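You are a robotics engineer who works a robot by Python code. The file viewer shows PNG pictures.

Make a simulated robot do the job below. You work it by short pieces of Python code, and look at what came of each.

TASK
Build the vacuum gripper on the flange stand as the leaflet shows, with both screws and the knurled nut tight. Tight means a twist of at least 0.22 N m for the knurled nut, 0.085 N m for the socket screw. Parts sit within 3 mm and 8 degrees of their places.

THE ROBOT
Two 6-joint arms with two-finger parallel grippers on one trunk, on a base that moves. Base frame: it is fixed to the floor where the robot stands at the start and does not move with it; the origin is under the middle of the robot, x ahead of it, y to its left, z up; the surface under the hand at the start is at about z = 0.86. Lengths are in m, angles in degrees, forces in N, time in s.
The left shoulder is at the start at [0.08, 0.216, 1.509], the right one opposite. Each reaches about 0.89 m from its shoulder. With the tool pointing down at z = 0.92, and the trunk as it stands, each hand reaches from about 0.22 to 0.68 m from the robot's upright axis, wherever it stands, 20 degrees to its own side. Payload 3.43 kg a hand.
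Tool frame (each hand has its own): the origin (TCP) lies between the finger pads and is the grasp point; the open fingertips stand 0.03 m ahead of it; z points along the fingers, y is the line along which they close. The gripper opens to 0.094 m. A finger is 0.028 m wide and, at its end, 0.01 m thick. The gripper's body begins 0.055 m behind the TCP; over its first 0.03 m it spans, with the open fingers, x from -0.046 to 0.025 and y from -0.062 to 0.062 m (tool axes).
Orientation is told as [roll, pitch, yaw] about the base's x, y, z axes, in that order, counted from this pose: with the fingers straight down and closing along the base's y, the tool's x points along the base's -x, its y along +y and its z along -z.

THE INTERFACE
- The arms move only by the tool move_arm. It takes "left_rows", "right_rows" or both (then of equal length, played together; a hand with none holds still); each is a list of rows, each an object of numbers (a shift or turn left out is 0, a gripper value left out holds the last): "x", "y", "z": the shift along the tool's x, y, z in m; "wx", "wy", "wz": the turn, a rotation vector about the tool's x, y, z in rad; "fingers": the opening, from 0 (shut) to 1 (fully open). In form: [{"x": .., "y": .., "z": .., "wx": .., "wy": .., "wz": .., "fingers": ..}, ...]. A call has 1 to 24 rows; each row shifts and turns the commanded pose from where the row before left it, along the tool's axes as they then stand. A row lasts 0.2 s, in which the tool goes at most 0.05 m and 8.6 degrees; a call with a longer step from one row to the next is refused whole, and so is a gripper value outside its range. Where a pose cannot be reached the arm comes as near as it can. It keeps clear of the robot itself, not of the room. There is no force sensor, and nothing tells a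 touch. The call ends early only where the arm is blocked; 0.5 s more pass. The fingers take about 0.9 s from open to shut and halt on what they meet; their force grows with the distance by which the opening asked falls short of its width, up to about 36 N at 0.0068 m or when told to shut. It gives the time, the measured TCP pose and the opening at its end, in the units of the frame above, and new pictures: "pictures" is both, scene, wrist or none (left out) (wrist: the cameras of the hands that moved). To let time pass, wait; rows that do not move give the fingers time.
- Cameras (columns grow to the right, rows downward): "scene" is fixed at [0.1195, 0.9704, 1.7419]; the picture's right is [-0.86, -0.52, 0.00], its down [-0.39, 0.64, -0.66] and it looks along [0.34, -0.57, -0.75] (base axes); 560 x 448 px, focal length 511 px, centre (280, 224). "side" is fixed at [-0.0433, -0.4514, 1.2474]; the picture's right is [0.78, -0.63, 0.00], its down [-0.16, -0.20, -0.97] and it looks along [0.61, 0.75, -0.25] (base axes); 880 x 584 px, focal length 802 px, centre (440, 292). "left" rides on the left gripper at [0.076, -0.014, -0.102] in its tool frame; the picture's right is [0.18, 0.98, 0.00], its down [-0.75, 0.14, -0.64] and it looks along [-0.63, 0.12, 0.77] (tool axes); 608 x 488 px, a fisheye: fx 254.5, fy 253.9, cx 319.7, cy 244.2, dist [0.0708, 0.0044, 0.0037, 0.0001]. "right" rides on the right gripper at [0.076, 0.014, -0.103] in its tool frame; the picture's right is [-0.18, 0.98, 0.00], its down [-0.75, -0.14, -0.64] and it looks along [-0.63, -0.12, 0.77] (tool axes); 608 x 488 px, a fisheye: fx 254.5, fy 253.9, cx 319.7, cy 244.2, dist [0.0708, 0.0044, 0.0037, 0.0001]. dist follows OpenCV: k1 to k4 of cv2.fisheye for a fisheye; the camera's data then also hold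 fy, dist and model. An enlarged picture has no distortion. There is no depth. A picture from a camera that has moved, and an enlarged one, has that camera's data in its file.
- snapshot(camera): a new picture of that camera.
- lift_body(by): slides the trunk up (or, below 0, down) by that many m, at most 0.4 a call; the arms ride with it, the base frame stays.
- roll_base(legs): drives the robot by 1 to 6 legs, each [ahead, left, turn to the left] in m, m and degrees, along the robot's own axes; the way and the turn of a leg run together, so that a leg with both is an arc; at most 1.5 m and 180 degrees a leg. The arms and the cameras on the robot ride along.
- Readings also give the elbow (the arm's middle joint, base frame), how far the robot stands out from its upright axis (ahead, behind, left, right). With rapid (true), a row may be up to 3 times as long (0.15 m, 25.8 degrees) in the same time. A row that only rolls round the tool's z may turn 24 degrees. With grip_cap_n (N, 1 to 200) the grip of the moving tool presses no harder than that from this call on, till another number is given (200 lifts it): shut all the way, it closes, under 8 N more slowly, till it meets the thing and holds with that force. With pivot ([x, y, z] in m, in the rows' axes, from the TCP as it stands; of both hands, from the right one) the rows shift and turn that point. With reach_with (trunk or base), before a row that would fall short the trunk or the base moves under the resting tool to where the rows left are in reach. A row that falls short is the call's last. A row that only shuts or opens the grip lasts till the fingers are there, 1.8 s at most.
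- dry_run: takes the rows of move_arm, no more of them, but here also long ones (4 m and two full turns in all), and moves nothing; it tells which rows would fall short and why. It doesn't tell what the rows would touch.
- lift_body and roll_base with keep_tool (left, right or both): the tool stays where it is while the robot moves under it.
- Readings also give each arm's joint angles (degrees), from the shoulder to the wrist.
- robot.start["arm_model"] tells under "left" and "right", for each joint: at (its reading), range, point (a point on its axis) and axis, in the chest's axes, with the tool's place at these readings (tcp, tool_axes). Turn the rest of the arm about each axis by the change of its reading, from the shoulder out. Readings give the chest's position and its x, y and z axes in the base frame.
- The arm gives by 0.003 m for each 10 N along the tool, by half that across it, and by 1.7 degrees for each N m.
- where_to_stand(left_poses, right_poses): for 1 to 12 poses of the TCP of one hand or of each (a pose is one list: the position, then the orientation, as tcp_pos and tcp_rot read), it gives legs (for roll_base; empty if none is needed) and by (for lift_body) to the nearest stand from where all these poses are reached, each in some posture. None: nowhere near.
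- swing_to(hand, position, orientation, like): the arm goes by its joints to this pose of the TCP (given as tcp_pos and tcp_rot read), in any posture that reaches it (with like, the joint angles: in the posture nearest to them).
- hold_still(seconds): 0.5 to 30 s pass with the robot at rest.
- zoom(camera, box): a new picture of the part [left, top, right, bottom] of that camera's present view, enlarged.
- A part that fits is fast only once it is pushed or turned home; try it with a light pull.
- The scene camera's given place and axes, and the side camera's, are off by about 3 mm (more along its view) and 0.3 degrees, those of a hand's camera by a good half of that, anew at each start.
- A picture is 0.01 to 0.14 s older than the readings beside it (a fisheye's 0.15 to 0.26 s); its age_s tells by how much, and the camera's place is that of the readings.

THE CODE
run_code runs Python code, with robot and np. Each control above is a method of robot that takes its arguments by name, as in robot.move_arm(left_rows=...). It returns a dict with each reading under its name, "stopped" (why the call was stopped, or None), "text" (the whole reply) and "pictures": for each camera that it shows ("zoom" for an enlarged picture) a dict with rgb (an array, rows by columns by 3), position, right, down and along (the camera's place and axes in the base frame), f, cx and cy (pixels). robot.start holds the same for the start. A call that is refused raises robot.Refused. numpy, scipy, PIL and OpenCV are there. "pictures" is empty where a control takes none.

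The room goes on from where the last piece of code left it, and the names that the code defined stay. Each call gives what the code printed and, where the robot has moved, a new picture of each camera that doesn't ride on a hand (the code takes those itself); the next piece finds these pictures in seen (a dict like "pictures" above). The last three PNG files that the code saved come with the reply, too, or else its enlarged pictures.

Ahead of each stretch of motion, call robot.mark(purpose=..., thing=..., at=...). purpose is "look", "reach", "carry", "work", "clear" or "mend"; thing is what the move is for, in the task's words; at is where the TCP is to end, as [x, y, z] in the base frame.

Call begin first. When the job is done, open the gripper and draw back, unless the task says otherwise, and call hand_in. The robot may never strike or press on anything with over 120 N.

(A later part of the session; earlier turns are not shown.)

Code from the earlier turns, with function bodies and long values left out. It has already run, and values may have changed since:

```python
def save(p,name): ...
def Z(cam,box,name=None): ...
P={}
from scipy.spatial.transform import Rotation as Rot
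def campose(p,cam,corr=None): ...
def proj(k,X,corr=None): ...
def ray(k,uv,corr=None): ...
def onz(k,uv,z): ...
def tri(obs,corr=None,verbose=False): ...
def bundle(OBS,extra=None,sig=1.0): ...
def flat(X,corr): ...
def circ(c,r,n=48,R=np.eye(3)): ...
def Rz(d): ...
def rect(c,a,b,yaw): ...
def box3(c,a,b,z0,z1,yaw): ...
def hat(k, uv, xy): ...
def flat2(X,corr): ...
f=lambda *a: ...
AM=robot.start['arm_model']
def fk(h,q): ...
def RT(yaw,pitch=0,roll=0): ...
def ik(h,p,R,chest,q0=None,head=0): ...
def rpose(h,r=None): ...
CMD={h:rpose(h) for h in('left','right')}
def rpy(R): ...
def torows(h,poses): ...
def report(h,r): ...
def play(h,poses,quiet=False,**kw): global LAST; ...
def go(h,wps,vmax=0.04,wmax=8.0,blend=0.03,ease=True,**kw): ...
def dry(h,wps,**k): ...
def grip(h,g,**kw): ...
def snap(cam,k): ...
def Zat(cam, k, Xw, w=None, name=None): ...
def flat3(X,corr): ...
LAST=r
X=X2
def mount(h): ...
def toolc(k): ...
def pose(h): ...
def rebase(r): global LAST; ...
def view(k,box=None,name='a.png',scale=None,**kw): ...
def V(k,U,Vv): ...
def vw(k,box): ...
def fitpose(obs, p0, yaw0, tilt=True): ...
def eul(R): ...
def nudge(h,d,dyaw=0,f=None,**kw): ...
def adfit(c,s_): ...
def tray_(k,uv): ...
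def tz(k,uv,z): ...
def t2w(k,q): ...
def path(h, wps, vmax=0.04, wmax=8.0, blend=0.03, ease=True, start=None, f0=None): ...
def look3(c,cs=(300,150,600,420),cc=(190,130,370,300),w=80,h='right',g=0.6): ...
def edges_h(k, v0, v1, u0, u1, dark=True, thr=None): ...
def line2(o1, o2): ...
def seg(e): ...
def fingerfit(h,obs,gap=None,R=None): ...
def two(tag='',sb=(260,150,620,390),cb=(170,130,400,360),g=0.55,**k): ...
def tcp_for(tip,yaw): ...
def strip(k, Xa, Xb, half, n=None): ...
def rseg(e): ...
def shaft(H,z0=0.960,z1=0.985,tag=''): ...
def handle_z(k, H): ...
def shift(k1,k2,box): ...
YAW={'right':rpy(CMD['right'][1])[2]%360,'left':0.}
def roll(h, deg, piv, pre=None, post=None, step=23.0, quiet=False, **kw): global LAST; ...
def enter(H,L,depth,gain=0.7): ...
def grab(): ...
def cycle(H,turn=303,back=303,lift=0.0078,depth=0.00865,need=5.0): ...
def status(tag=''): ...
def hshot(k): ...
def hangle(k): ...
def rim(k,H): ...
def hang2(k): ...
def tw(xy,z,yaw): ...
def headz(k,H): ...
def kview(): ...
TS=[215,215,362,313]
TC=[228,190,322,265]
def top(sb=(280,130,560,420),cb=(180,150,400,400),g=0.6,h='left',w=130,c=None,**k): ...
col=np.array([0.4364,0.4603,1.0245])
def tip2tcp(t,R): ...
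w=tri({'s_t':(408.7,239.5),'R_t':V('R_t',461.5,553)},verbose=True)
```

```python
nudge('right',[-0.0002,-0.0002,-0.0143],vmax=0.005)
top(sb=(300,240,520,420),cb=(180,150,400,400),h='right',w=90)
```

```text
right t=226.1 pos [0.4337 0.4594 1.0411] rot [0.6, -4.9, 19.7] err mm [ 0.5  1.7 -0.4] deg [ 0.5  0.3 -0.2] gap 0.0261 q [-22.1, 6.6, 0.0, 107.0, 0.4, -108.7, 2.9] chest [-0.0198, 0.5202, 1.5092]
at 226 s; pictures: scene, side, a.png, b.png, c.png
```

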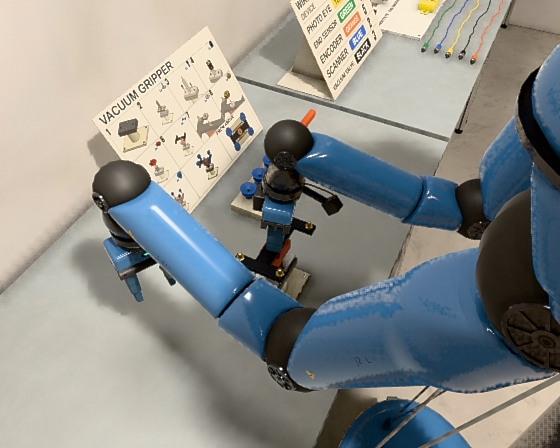

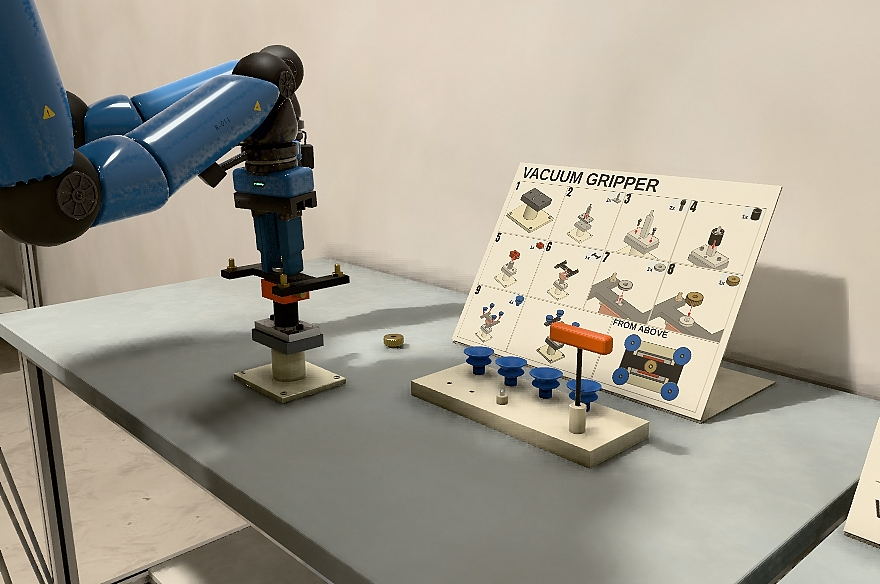

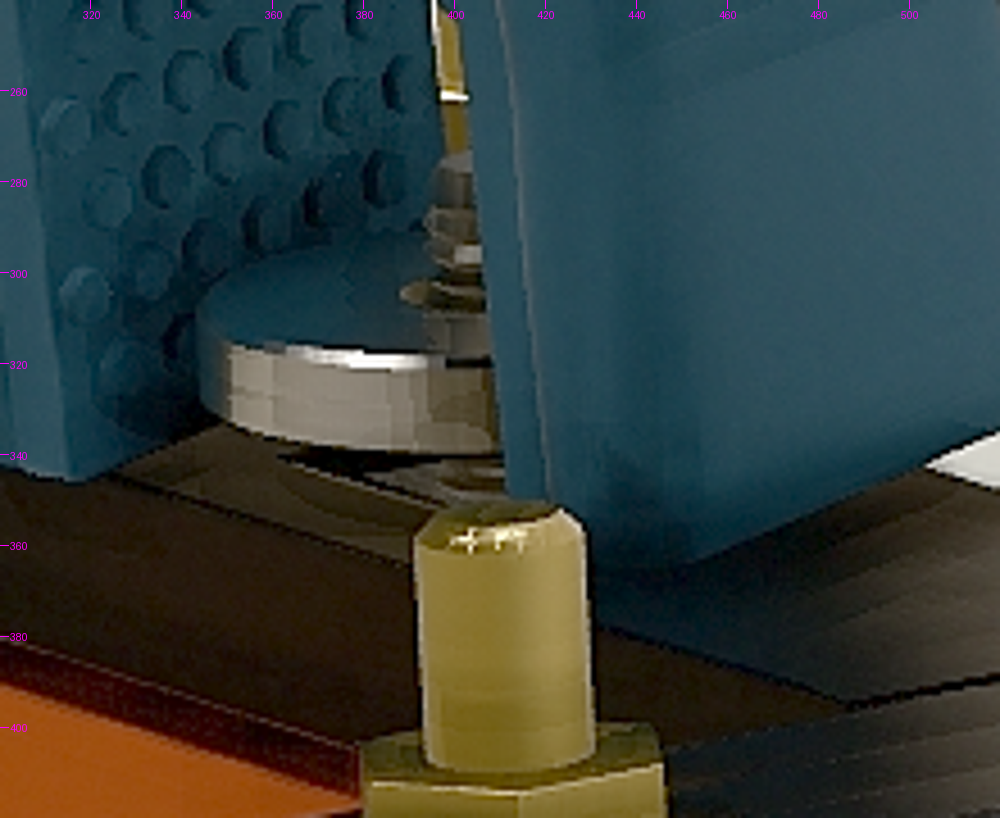

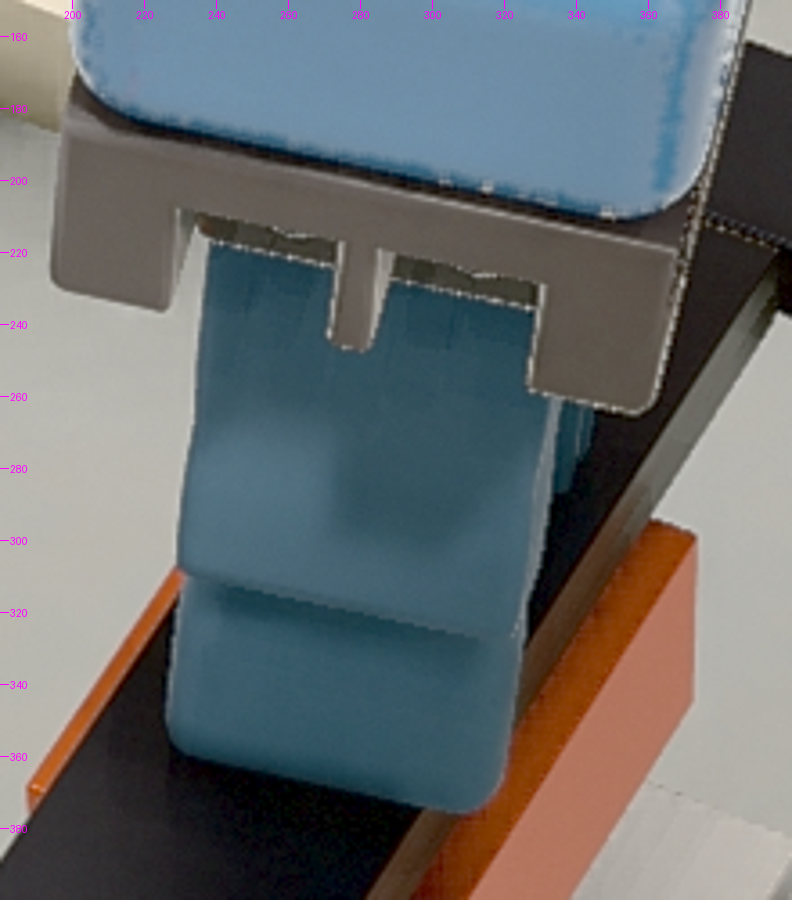

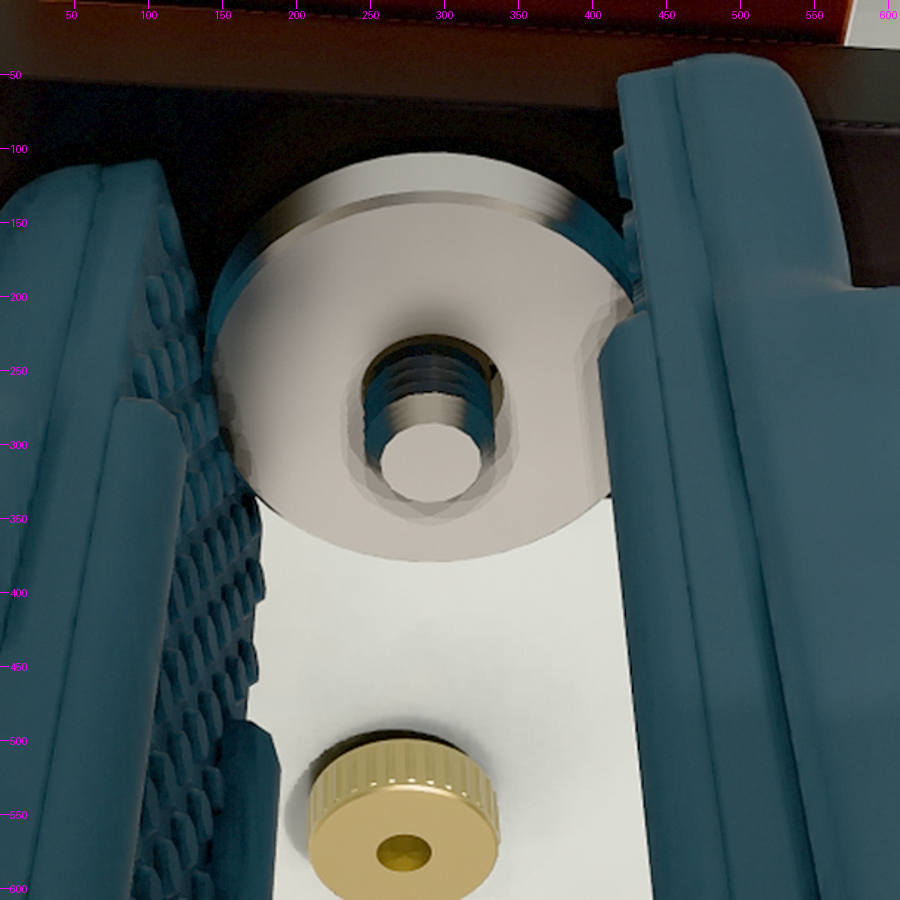

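```python
robot.mark(purpose='clear',thing='washer',at=[0.56,0.27,1.135])
print(ik('right',[0.56,0.27,1.135],RT(-5,-15),np.array(LAST['chest position'])))
p0=CMD['right'][0]
wps=[(p0+[0,0,0.028],RT(20,-6),None),([0.455,0.42,1.088],RT(15,-9),0.056),([0.56,0.27,1.135],RT(-5,-15),None)]
dry('right',wps)
```

```text
(array([   3.8,   21.1,    0. ,  103.2,   -0.3, -109.3,    1. ]), 0.0)
every row is in reach
at 226 s; pictures: scene, side
```

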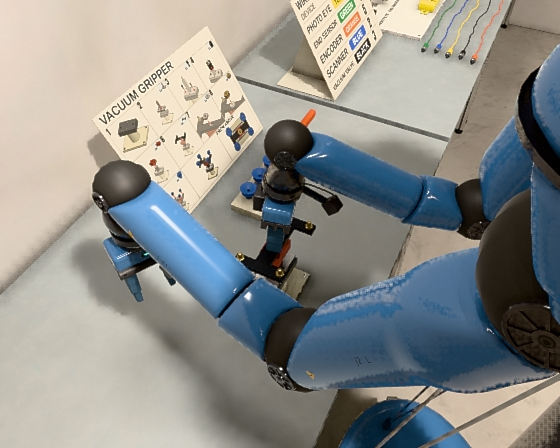

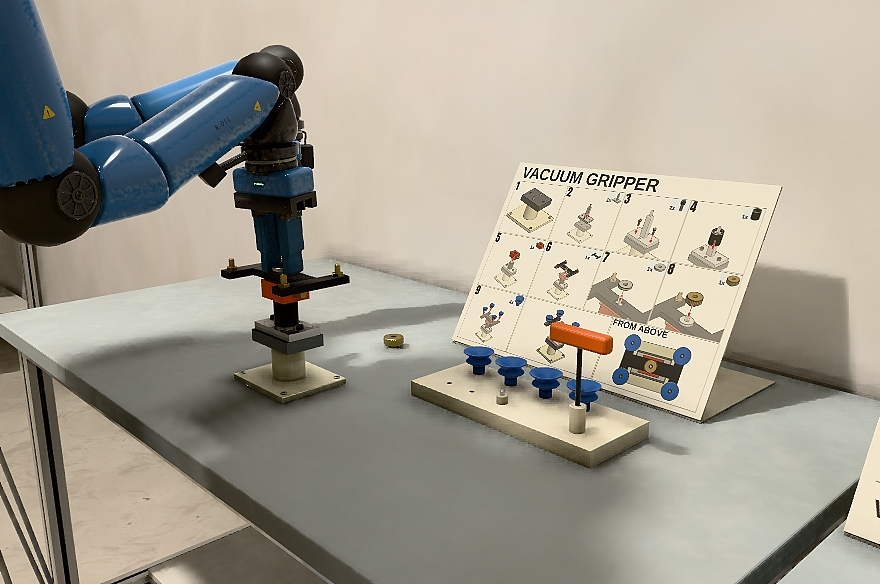

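```python
grip('right',0.038)
go('right',wps,blend=0.015)
top(sb=(300,240,520,420),cb=(180,200,400,420),h='right',w=130,c=X['cup1'])
```

```text
right t=226.8 pos [0.4336 0.4599 1.0411] rot [0.6, -5.0, 19.6] err mm [ 0.4  2.2 -0.4] deg [ 0.6  0.2 -0.3] gap 0.038 q [-22.1, 6.7, 0.0, 106.9, 0.3, -108.7, 2.9] chest [-0.0202, 0.5218, 1.5072]  
right t=228.9 pos [0.5598 0.2712 1.1326] rot [0.3, -14.5, -5.1] err mm [-0.2  1.2 -2.4] deg [ 0.3  0.5 -0. ] gap 0.0557 q [4.1, 21.1, 0.0, 103.1, 0.0, -109.7, 1.3] chest [-0.0202, 0.5217, 1.5072]
at 229 s; pictures: scene, side, a.png, b.png, c.png
```

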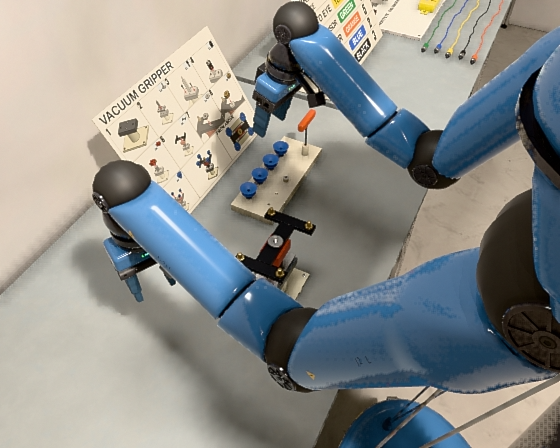

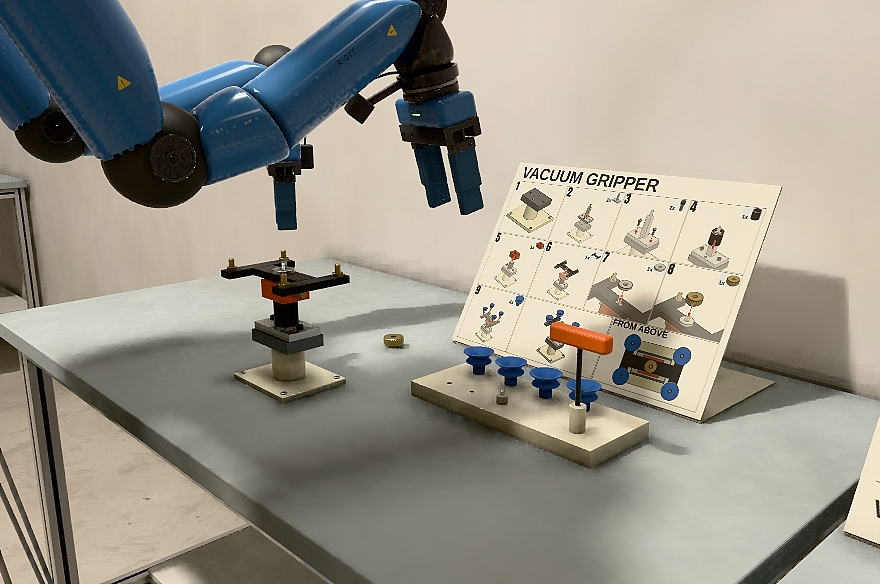

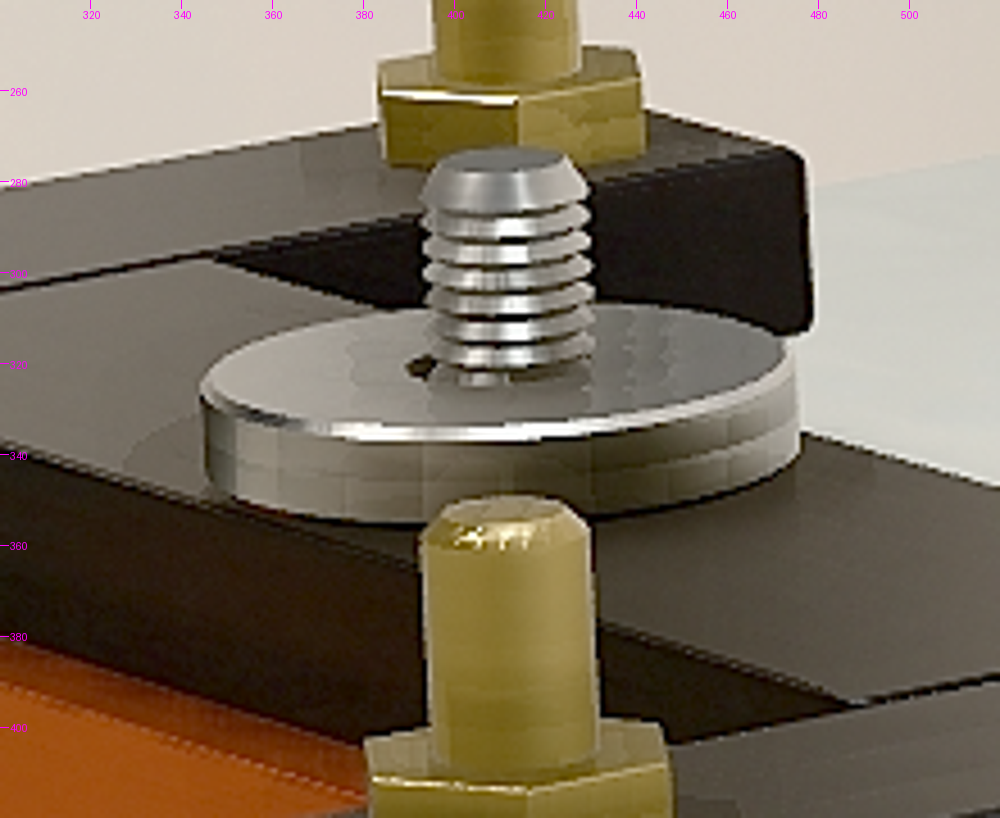

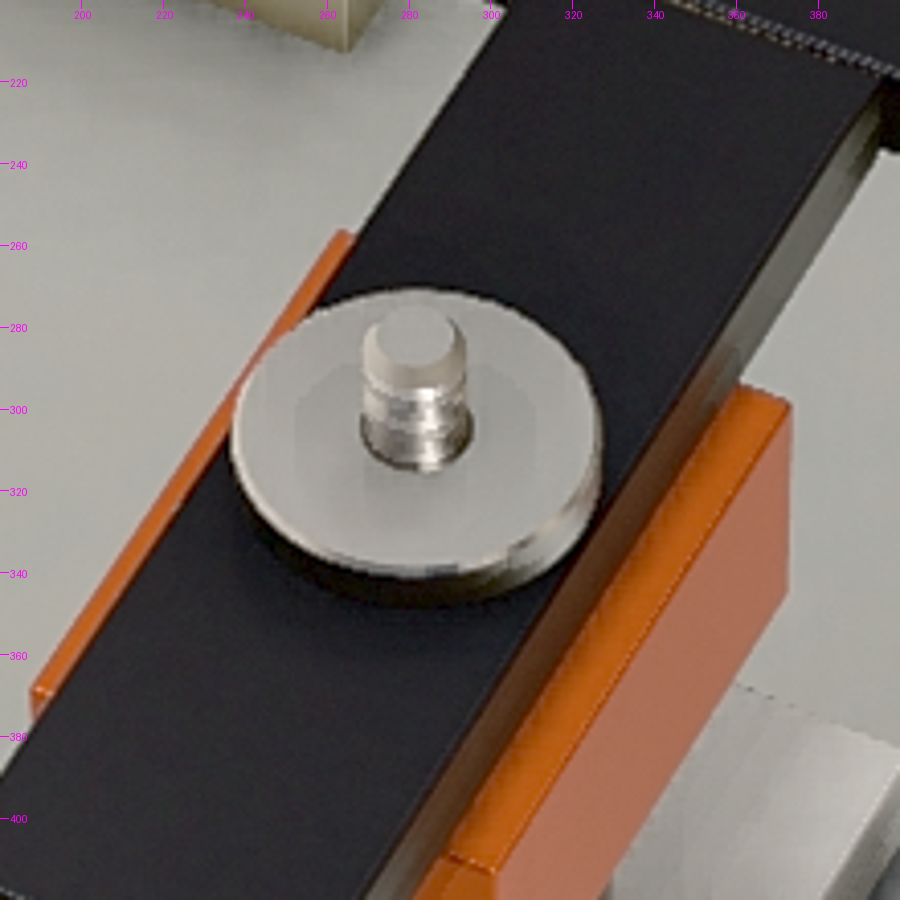

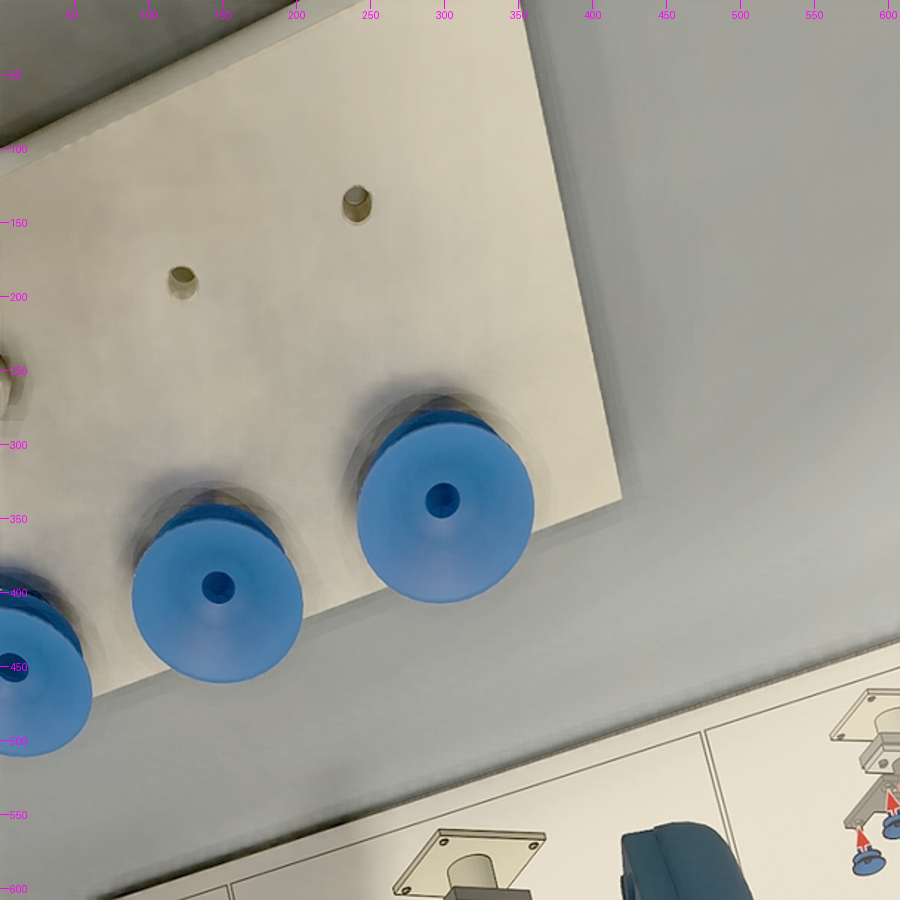

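```python
Zat('side','s_n',X['nut'],147); Zat('left','L_n',X['nut'],80); Zat('right','R_n',X['nut'],80)
for k,n in [('s_n','a.png'),('L_n','b.png'),('R_n','c.png')]:
    u,v=proj(k,X['nut']); print(k,u,v)
u,v=proj('s_n',X['nut'])
view('s_n',(u-100,v-60,u+100,v+100),'a.png',gamma=.7,pts=None) 
view('L_n',None,'b.png',gamma=.7,grid=50); view('R_n',None,'c.png',gamma=.7,grid=50)
print(LAST['left_elbow'] if 'left_elbow' in LAST else [k for k in LAST])
print(AM['left']['point'],AM['left']['range'])
```

```text
s_n 446.00999601302675 294.0051950265651
L_n 330.53219238431245 318.76296627599504
R_n 254.5100236269297 354.8805475170084
[0.2409, 0.7079, 1.192]
[[0.0797, 0.2154, 0.1021], [0.0797, 0.2155, 0.0003], [0.0856, 0.2203, -0.1082], [0.1282, 0.2548, -0.3587], [0.2121, 0.3229, -0.365], [0.3727, 0.4532, -0.3032], [0.3727, 0.4533, -0.3732]] [[-107.0, 107.0], [-66.0, 124.0], [0.0, 0.0], [2.0, 147.0], [-164.0, 164.0], [-115.0, 115.0], [-172.0, 172.0]]
at 229 s; pictures: a.png, b.png, c.png
```

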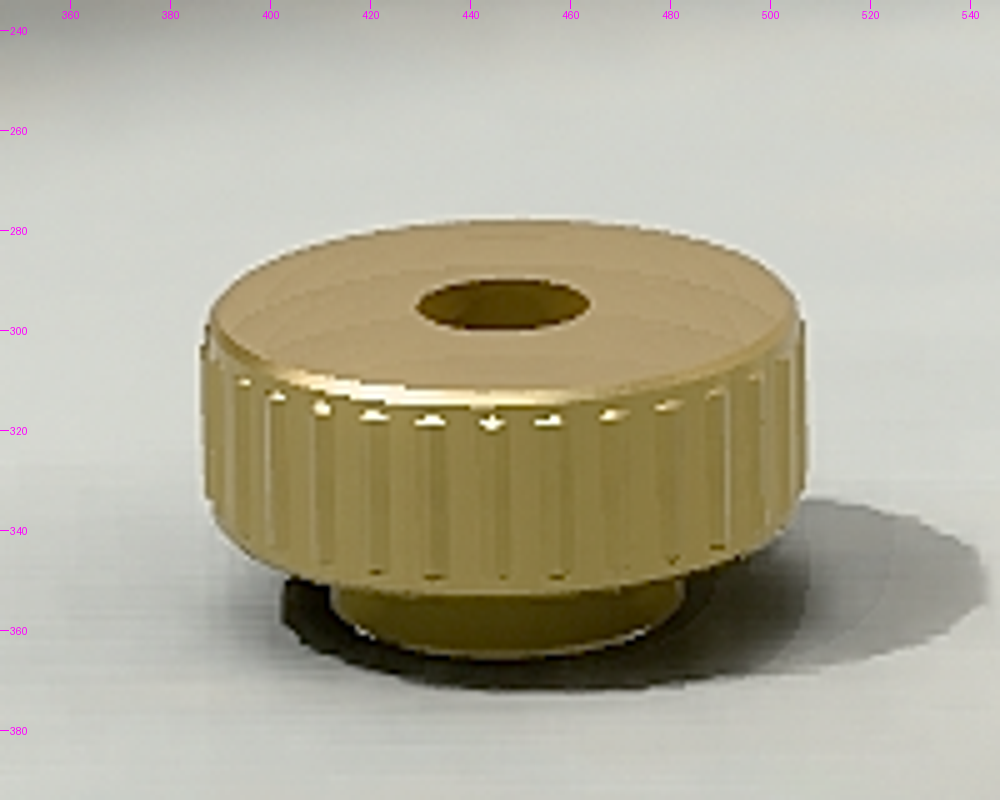

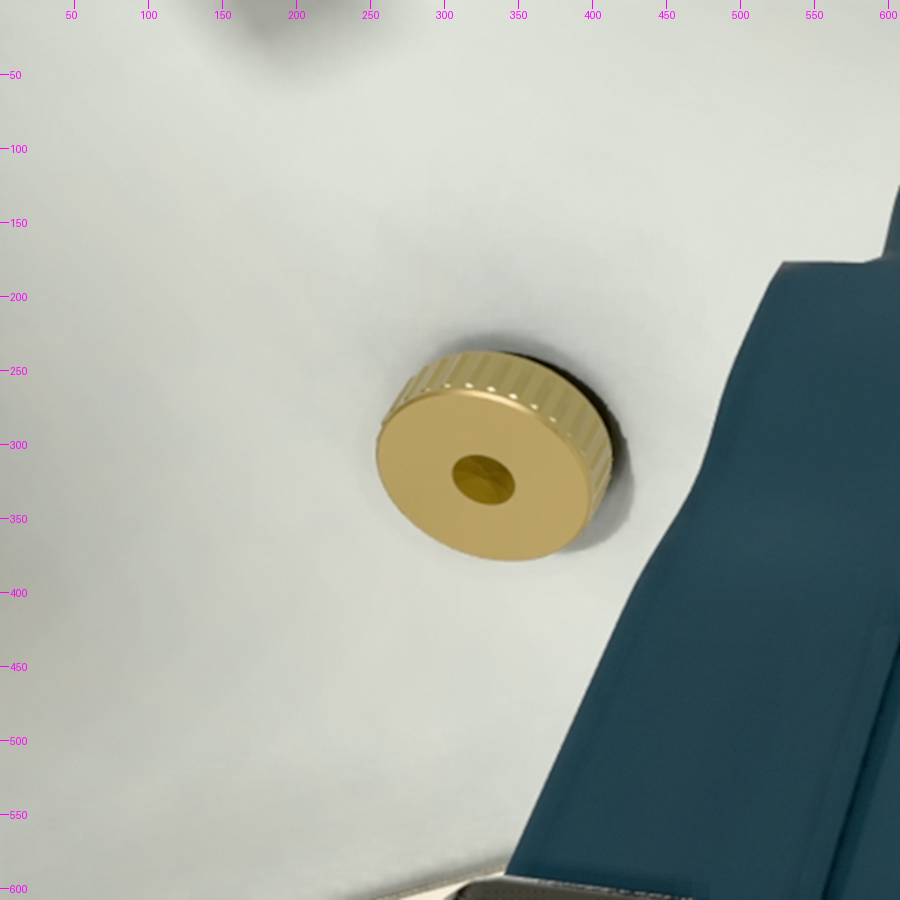

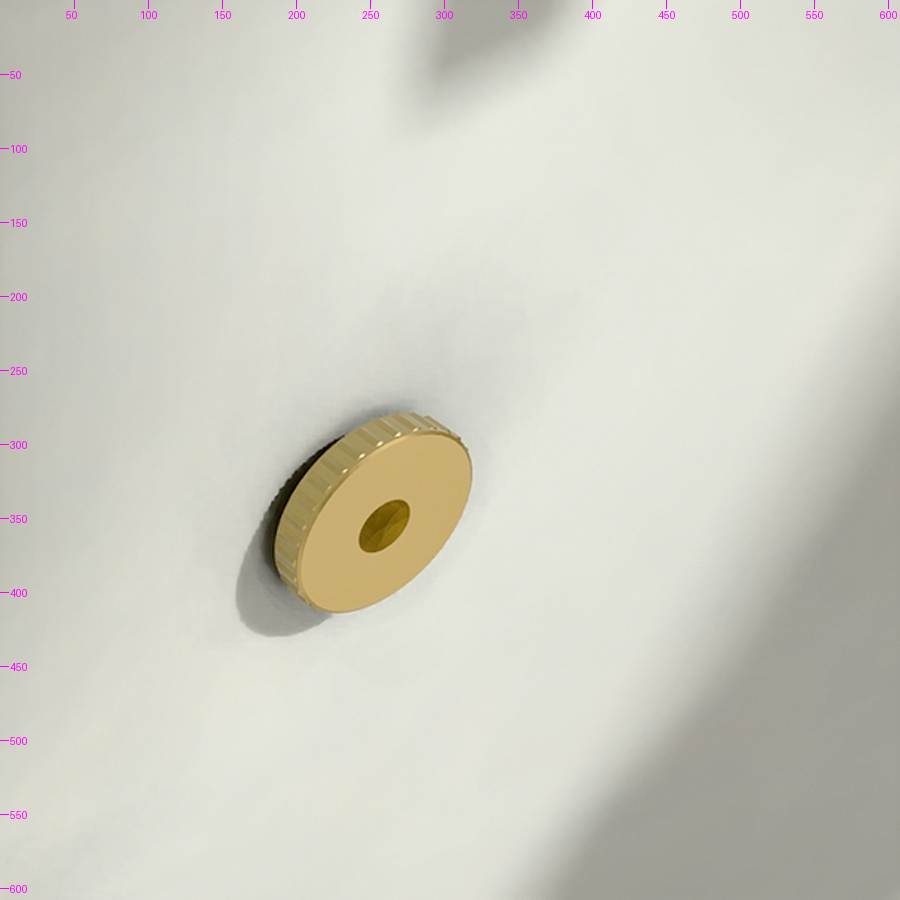

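```python
n=tri({'s_n':(446.5,294.8),'L_n':V('L_n',483.5,479.5),'R_n':V('R_n',384,526)},verbose=True); print(n)
def joints(h,q,chest):
    m=AM[h]; T=np.eye(4); out=[]
    for i in range(7):
        ax=np.array(m['axis'][i]); p=np.array(m['point'][i]); out.append((T@np.r_[p,1])[:3]+chest)
        if not ax.any(): continue
        R=Rot.from_rotvec(ax/np.linalg.norm(ax)*np.radians(q[i]-m['at'][i])).as_matrix()
        A=np.eye(4); A[:3,:3]=R; A[:3,3]=p-R@p; T=T@A
    return np.round(np.array(out),3)
ch=np.array(LAST['chest position'])
for dz in (0.10,0.12,0.13):
    c2=ch-[0,0,dz]
    q,e=ik('left',[0.6304,0.4915,0.8935],RT(62),c2); print(dz,q,e); print(joints('left',q,c2)[3:])
for yaw in (125,-200):
    for z in (1.048,1.07):
        print(yaw,z,ik('left',[col[0],col[1],z],RT(yaw),ch))
q,e=ik('right',CMD['right'][0],CMD['right'][1],ch); print(joints('right',q,ch-[0,0,.12])[3:])
```

```text
[0.6303 0.4913 0.8766] {'s_n': [-0.6, -4.2], 'L_n': [1.6, -2.9], 'R_n': [-3.7, 0.5]}
[0.6303 0.4913 0.8766]
0.1 [-23.3  57.6   0.   12.5   0.  -69.2  85.3] 8.5
[[0.359 0.608 1.244]
 [0.435 0.575 1.175]
 [0.622 0.495 1.102]
 [0.623 0.495 1.032]]
0.12 [-23.3  59.2   0.   12.5   0.  -71.6  85.3] 1.0
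[[0.363 0.607 1.234]
 [0.441 0.573 1.167]
 [0.629 0.492 1.099]
 [0.629 0.492 1.029]]
0.13 [-23.3  55.    0.   23.1   0.  -78.1  85.3] 0.0
[[0.352 0.611 1.2  ]
 [0.436 0.575 1.143]
 [0.63  0.491 1.098]
 [0.63  0.491 1.028]]
125 1.048 (array([ -36.3,   19.7,    0. ,   90.5,    0. , -110.1,  161.3]), 0.0)
125 1.07 (array([ -36.3,   20.6,    0. ,   93.1,    0. , -113.7,  161.3]), 0.0)
-200 1.048 (array([ -36.3,   19.6,    0. ,   90.5,    0. , -110.1, -163.7]), 0.0)
-200 1.07 (array([ -36.3,   20.6,    0. ,   93.1,    0. , -113.7, -163.7]), 0.0)
[[0.225 0.294 1.063]
 [0.33  0.287 1.09 ]
 [0.507 0.275 1.213]
 [0.525 0.273 1.145]]
at 229 s; pictures: none, as the robot has not moved
```

```python
X['nut']=np.array([0.6304,0.4914,0.876])
robot.mark(purpose='reach',thing='knurled nut',at=[0.6304,0.4914,0.894])
q,e=ik('left',[0.6304,0.4915,0.8935],RT(55),ch-[0,0,.145]); print(q,e,joints('left',q,ch-[0,0,.145])[3:])
go('left',[([0.6304,0.4914,1.062],RT(55),None)],wmax=8.4)
r=robot.lift_body(by=-0.145); rebase(r); report('left',r); report('right',r)
def nutpics(c,w=110):
    Zat('side','s_n',c,147); Zat('left','L_n',c,w)
    u,v=proj('s_n',c); view('s_n',(u-160,v-160,u+160,v+120),'a.png',gamma=.7); view('L_n',None,'b.png',gamma=.7,grid=50)
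nutpics(X['nut']+[0,0,.005],150); pose('left')
```

```text
[-23.3  52.5   0.   31.    0.  -83.5  78.3] 0.0 [[0.344 0.615 1.171]
 [0.433 0.576 1.123]
 [0.63  0.491 1.098]
 [0.63  0.491 1.028]]
left t=231.7 pos [0.6298 0.4935 1.0615] rot [-0.1, 0.1, 54.9] err mm [-0.6  2.1 -0.5] deg [-0.1 -0.  -0.1] gap 0.0477 q [-23.3, 50.5, 0.0, 39.1, 0.1, -89.5, 77.9] chest [-0.0199, 0.5216, 1.5072]  
left t=234.0 pos [0.6309 0.4934 0.9172] rot [0.0, 0.0, 54.9] err mm [ 2.   2.8 -1.3] deg [ 0.   0.  -0.1] gap 0.0477 q [-23.3, 50.8, 0.0, 38.5, 0.0, -89.3, 77.9] chest [-0.0214, 0.5208, 1.3637]  
right t=234.0 pos [0.5599 0.2708 0.9884] rot [0.3, -14.6, -5.1] err mm [ 1.4  1.6 -3.1] deg [ 0.3  0.4 -0. ] gap 0.0557 q [4.1, 21.1, 0.0, 103.0, 0.0, -109.6, 1.3] chest [-0.0214, 0.5208, 1.3637]  
left cam-pose [0.6302 0.4932 0.918 ] [ 0.1  -0.01 54.85] - cmd mm [ 1.3  2.6 -0.5] deg [ 0.06  0.07 -0.15]
at 234 s; pictures: scene, side, a.png, b.png
```

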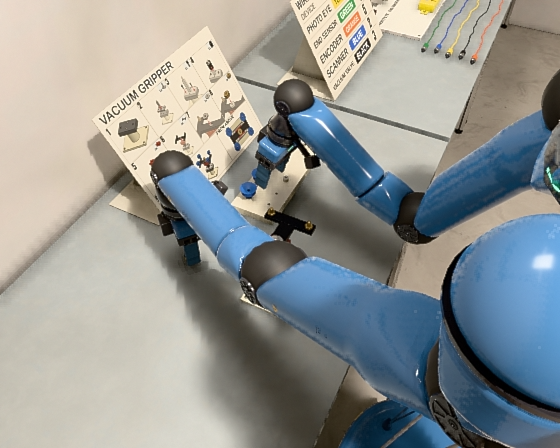

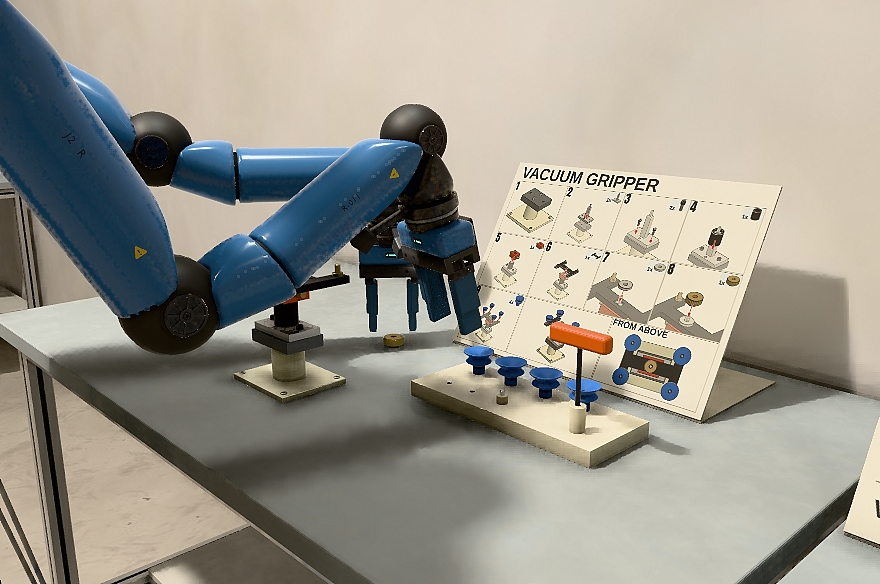

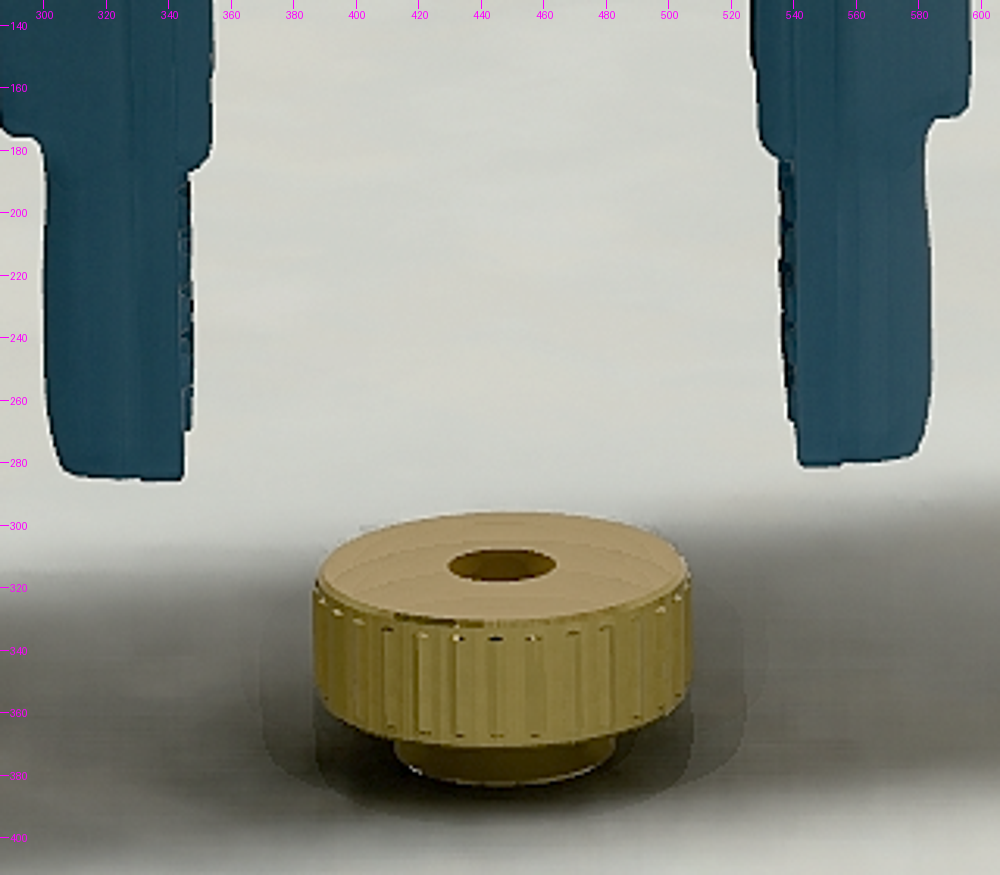

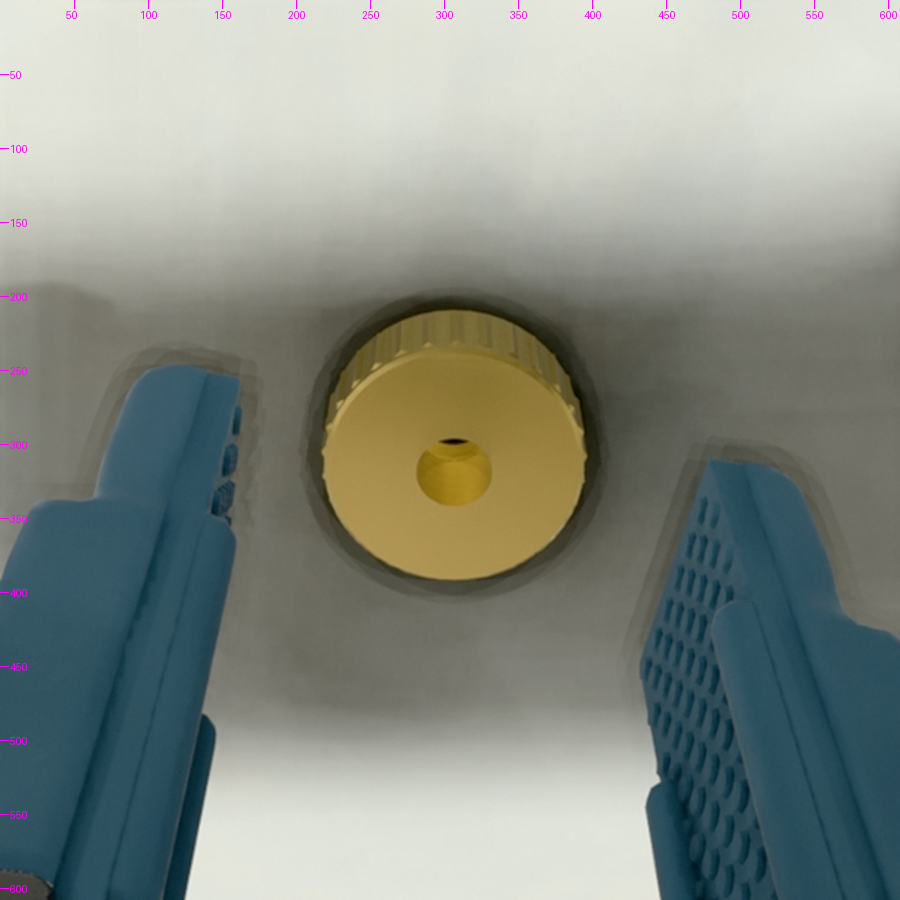

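```python
R=CMD['left'][1]
near=X['nut'][:2]+R[:2,0]*0.012
zt,lat=hat('s_n',(443.3,283.2),near); zn,latn=hat('s_n',(446.5,312.5),X['nut'])
print('tip z',zt,lat,'nut z',zn,latn)
dz=zt-zn
for z in (0.03+dz-0.001,0.03+dz,0.03+dz+0.001): print(z,tz('L_n',V('L_n',454,471.5),z)*1000)
p,Rc=toolc('L_n'); print(p,Rc.T@(X['nut']-p)*1000)
```

```text
tip z 0.8870759139731218 -0.0006567439578308556 nut z 0.8755151734844513 0.00010213564544463444
0.040560740488670505 [ 0.7651 -0.8798 40.5607]
0.041560740488670506 [ 0.2292 -0.7757 41.5607]
0.042560740488670507 [-0.3067 -0.6716 42.5607]
[0.6302 0.4932 0.918 ] [ 1.3987 -1.2771 42.0361]
at 234 s; pictures: none, as the robot has not moved
```

```python
d=R@np.array([0.0008,-0.0003,0.0236])
nudge('left',d,vmax=0.012)
grip('left',0.0)
nutpics(X['nut'],110); pose('left')
```

```text
left t=235.1 pos [0.6295 0.492  0.8935] rot [0.1, 0.1, 54.9] err mm [ 0.8  2.2 -1.4] deg [-0.   0.1 -0.1] gap 0.0477 q [-23.4, 52.6, 0.0, 30.6, 0.0, -83.2, 78.0] chest [-0.0209, 0.5207, 1.3637]  
left t=236.1 pos [0.63   0.4919 0.8934] rot [0.2, 0.2, 54.9] err mm [ 1.3  2.1 -1.5] deg [-0.   0.3 -0.1] gap 0.0272 q [-23.4, 52.9, 0.0, 29.8, 0.0, -82.9, 78.0] chest [-0.0209, 0.5207, 1.3637]  
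left cam-pose [0.6299 0.491  0.8932] [ 0.1   0.1  54.85] - cmd mm [ 1.2  1.2 -1.7] deg [-0.02  0.14 -0.15]
at 236 s; pictures: scene, side, a.png, b.png
```

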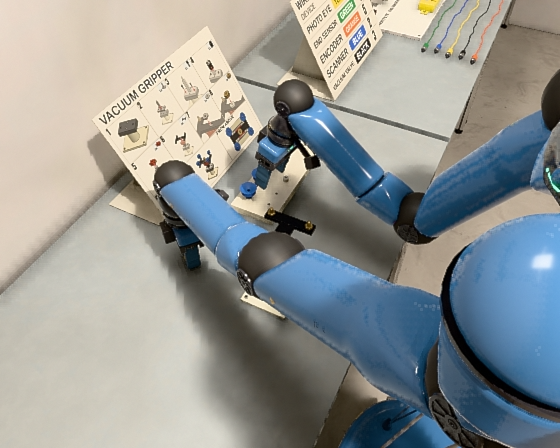

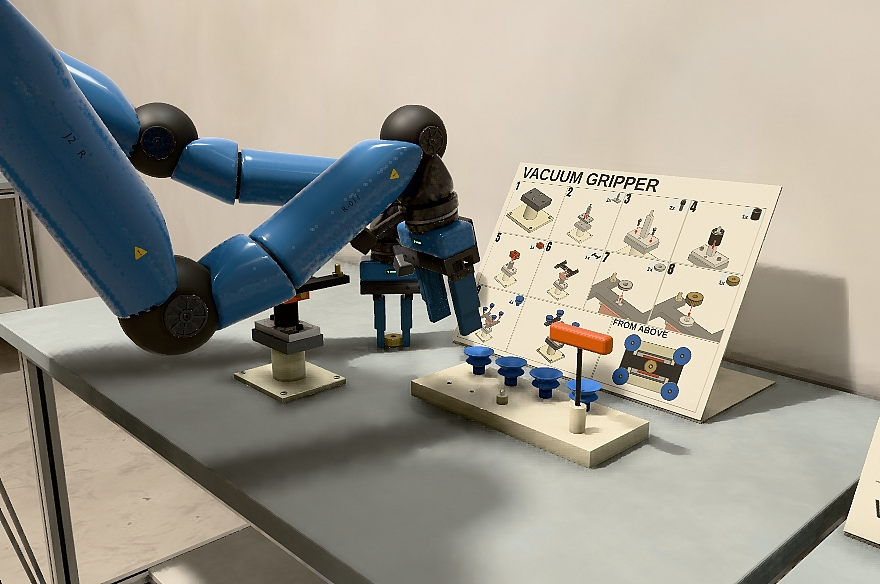

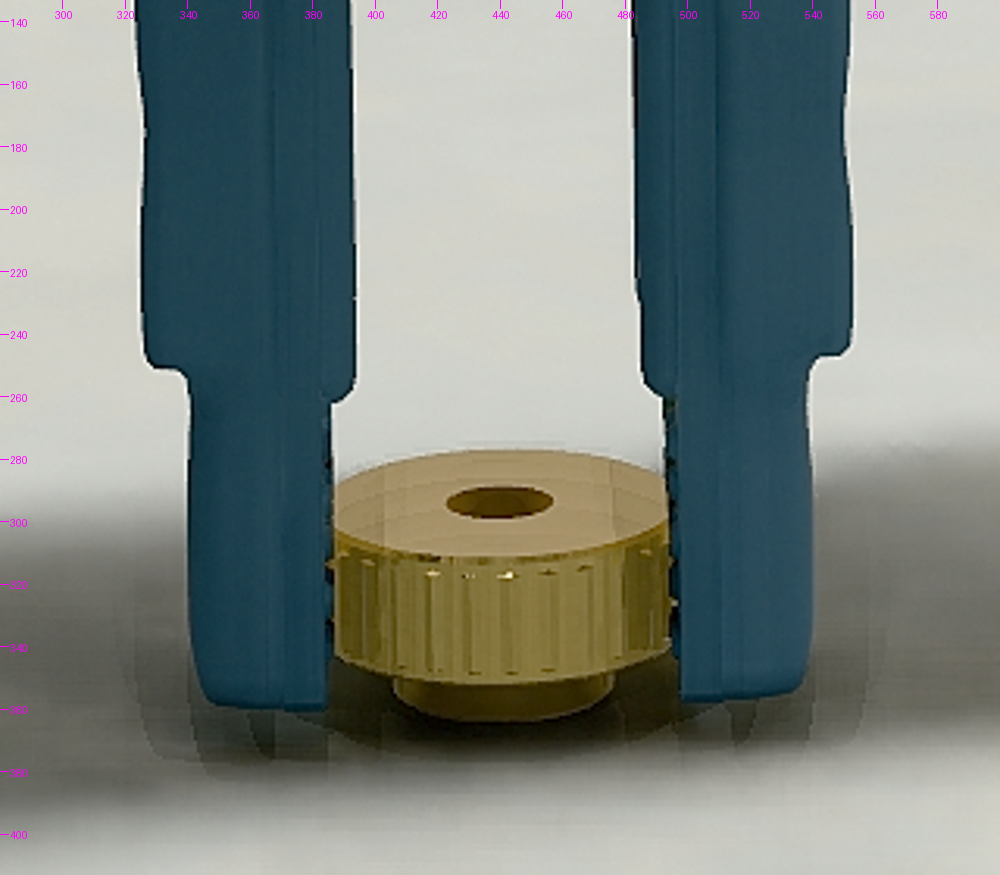

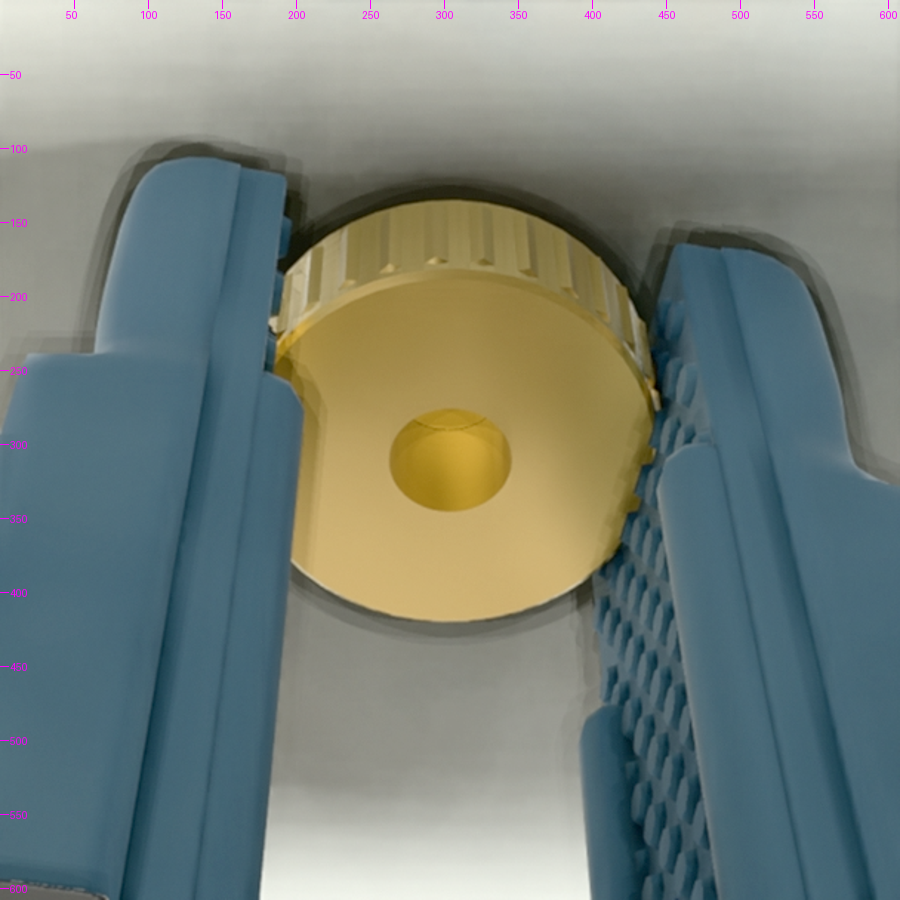

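```python
zt,lat=hat('s_n',(440.8,359.0),near); zn,latn=hat('s_n',(440,294),X['nut']); print(zt,zn,0.03+zt-zn)
NT=tz('L_n',V('L_n',450.5,459.5),0.03+zt-zn); print(NT*1000)
P['L_n0']=P['L_n']
robot.mark(purpose='carry',thing='knurled nut',at=[0.4364,0.4603,1.058])
r=robot.lift_body(by=0.145); rebase(r); report('left',r)
wps=[([0.585,0.484,1.072],RT(75),None),([col[0]-0.0005,col[1]-0.0015,1.067],RT(122),None)]
dry('left',wps,wmax=8.4)
go('left',wps,wmax=8.4); YAW['left']=122
top(sb=(280,130,560,420),cb=(180,150,400,400),h='left',w=110); pose('left')
```

```text
0.8623216691170918 0.8756777004232725 0.016643968693819344
[ 0.0621 -0.5682 16.644 ]
left t=238.5 pos [0.6296 0.4924 1.0378] rot [0.1, 0.1, 54.9] err mm [-0.9  2.6 -1.3] deg [-0.   0.1 -0.1] gap 0.0272 q [-23.3, 52.5, 0.0, 30.6, 0.0, -83.2, 78.0] chest [-0.0191, 0.5207, 1.5079]  
every row is in reach
left t=241.0 pos [0.4358 0.4613 1.0643] rot [-0.1, 0.1, 122.0] err mm [-0.1  2.5 -2.7] deg [-0.  -0.1  0. ] gap 0.0272 q [-36.5, 20.1, 0.0, 92.8, -0.2, -112.8, 158.1] chest [-0.0192, 0.5207, 1.5079]  
left cam-pose [0.4368 0.4606 1.0664] [ -0.21   0.11 121.89] - cmd mm [ 0.9  1.8 -0.6] deg [ 0.01 -0.24 -0.11]
at 241 s; pictures: scene, side, a.png, b.png, c.png
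```

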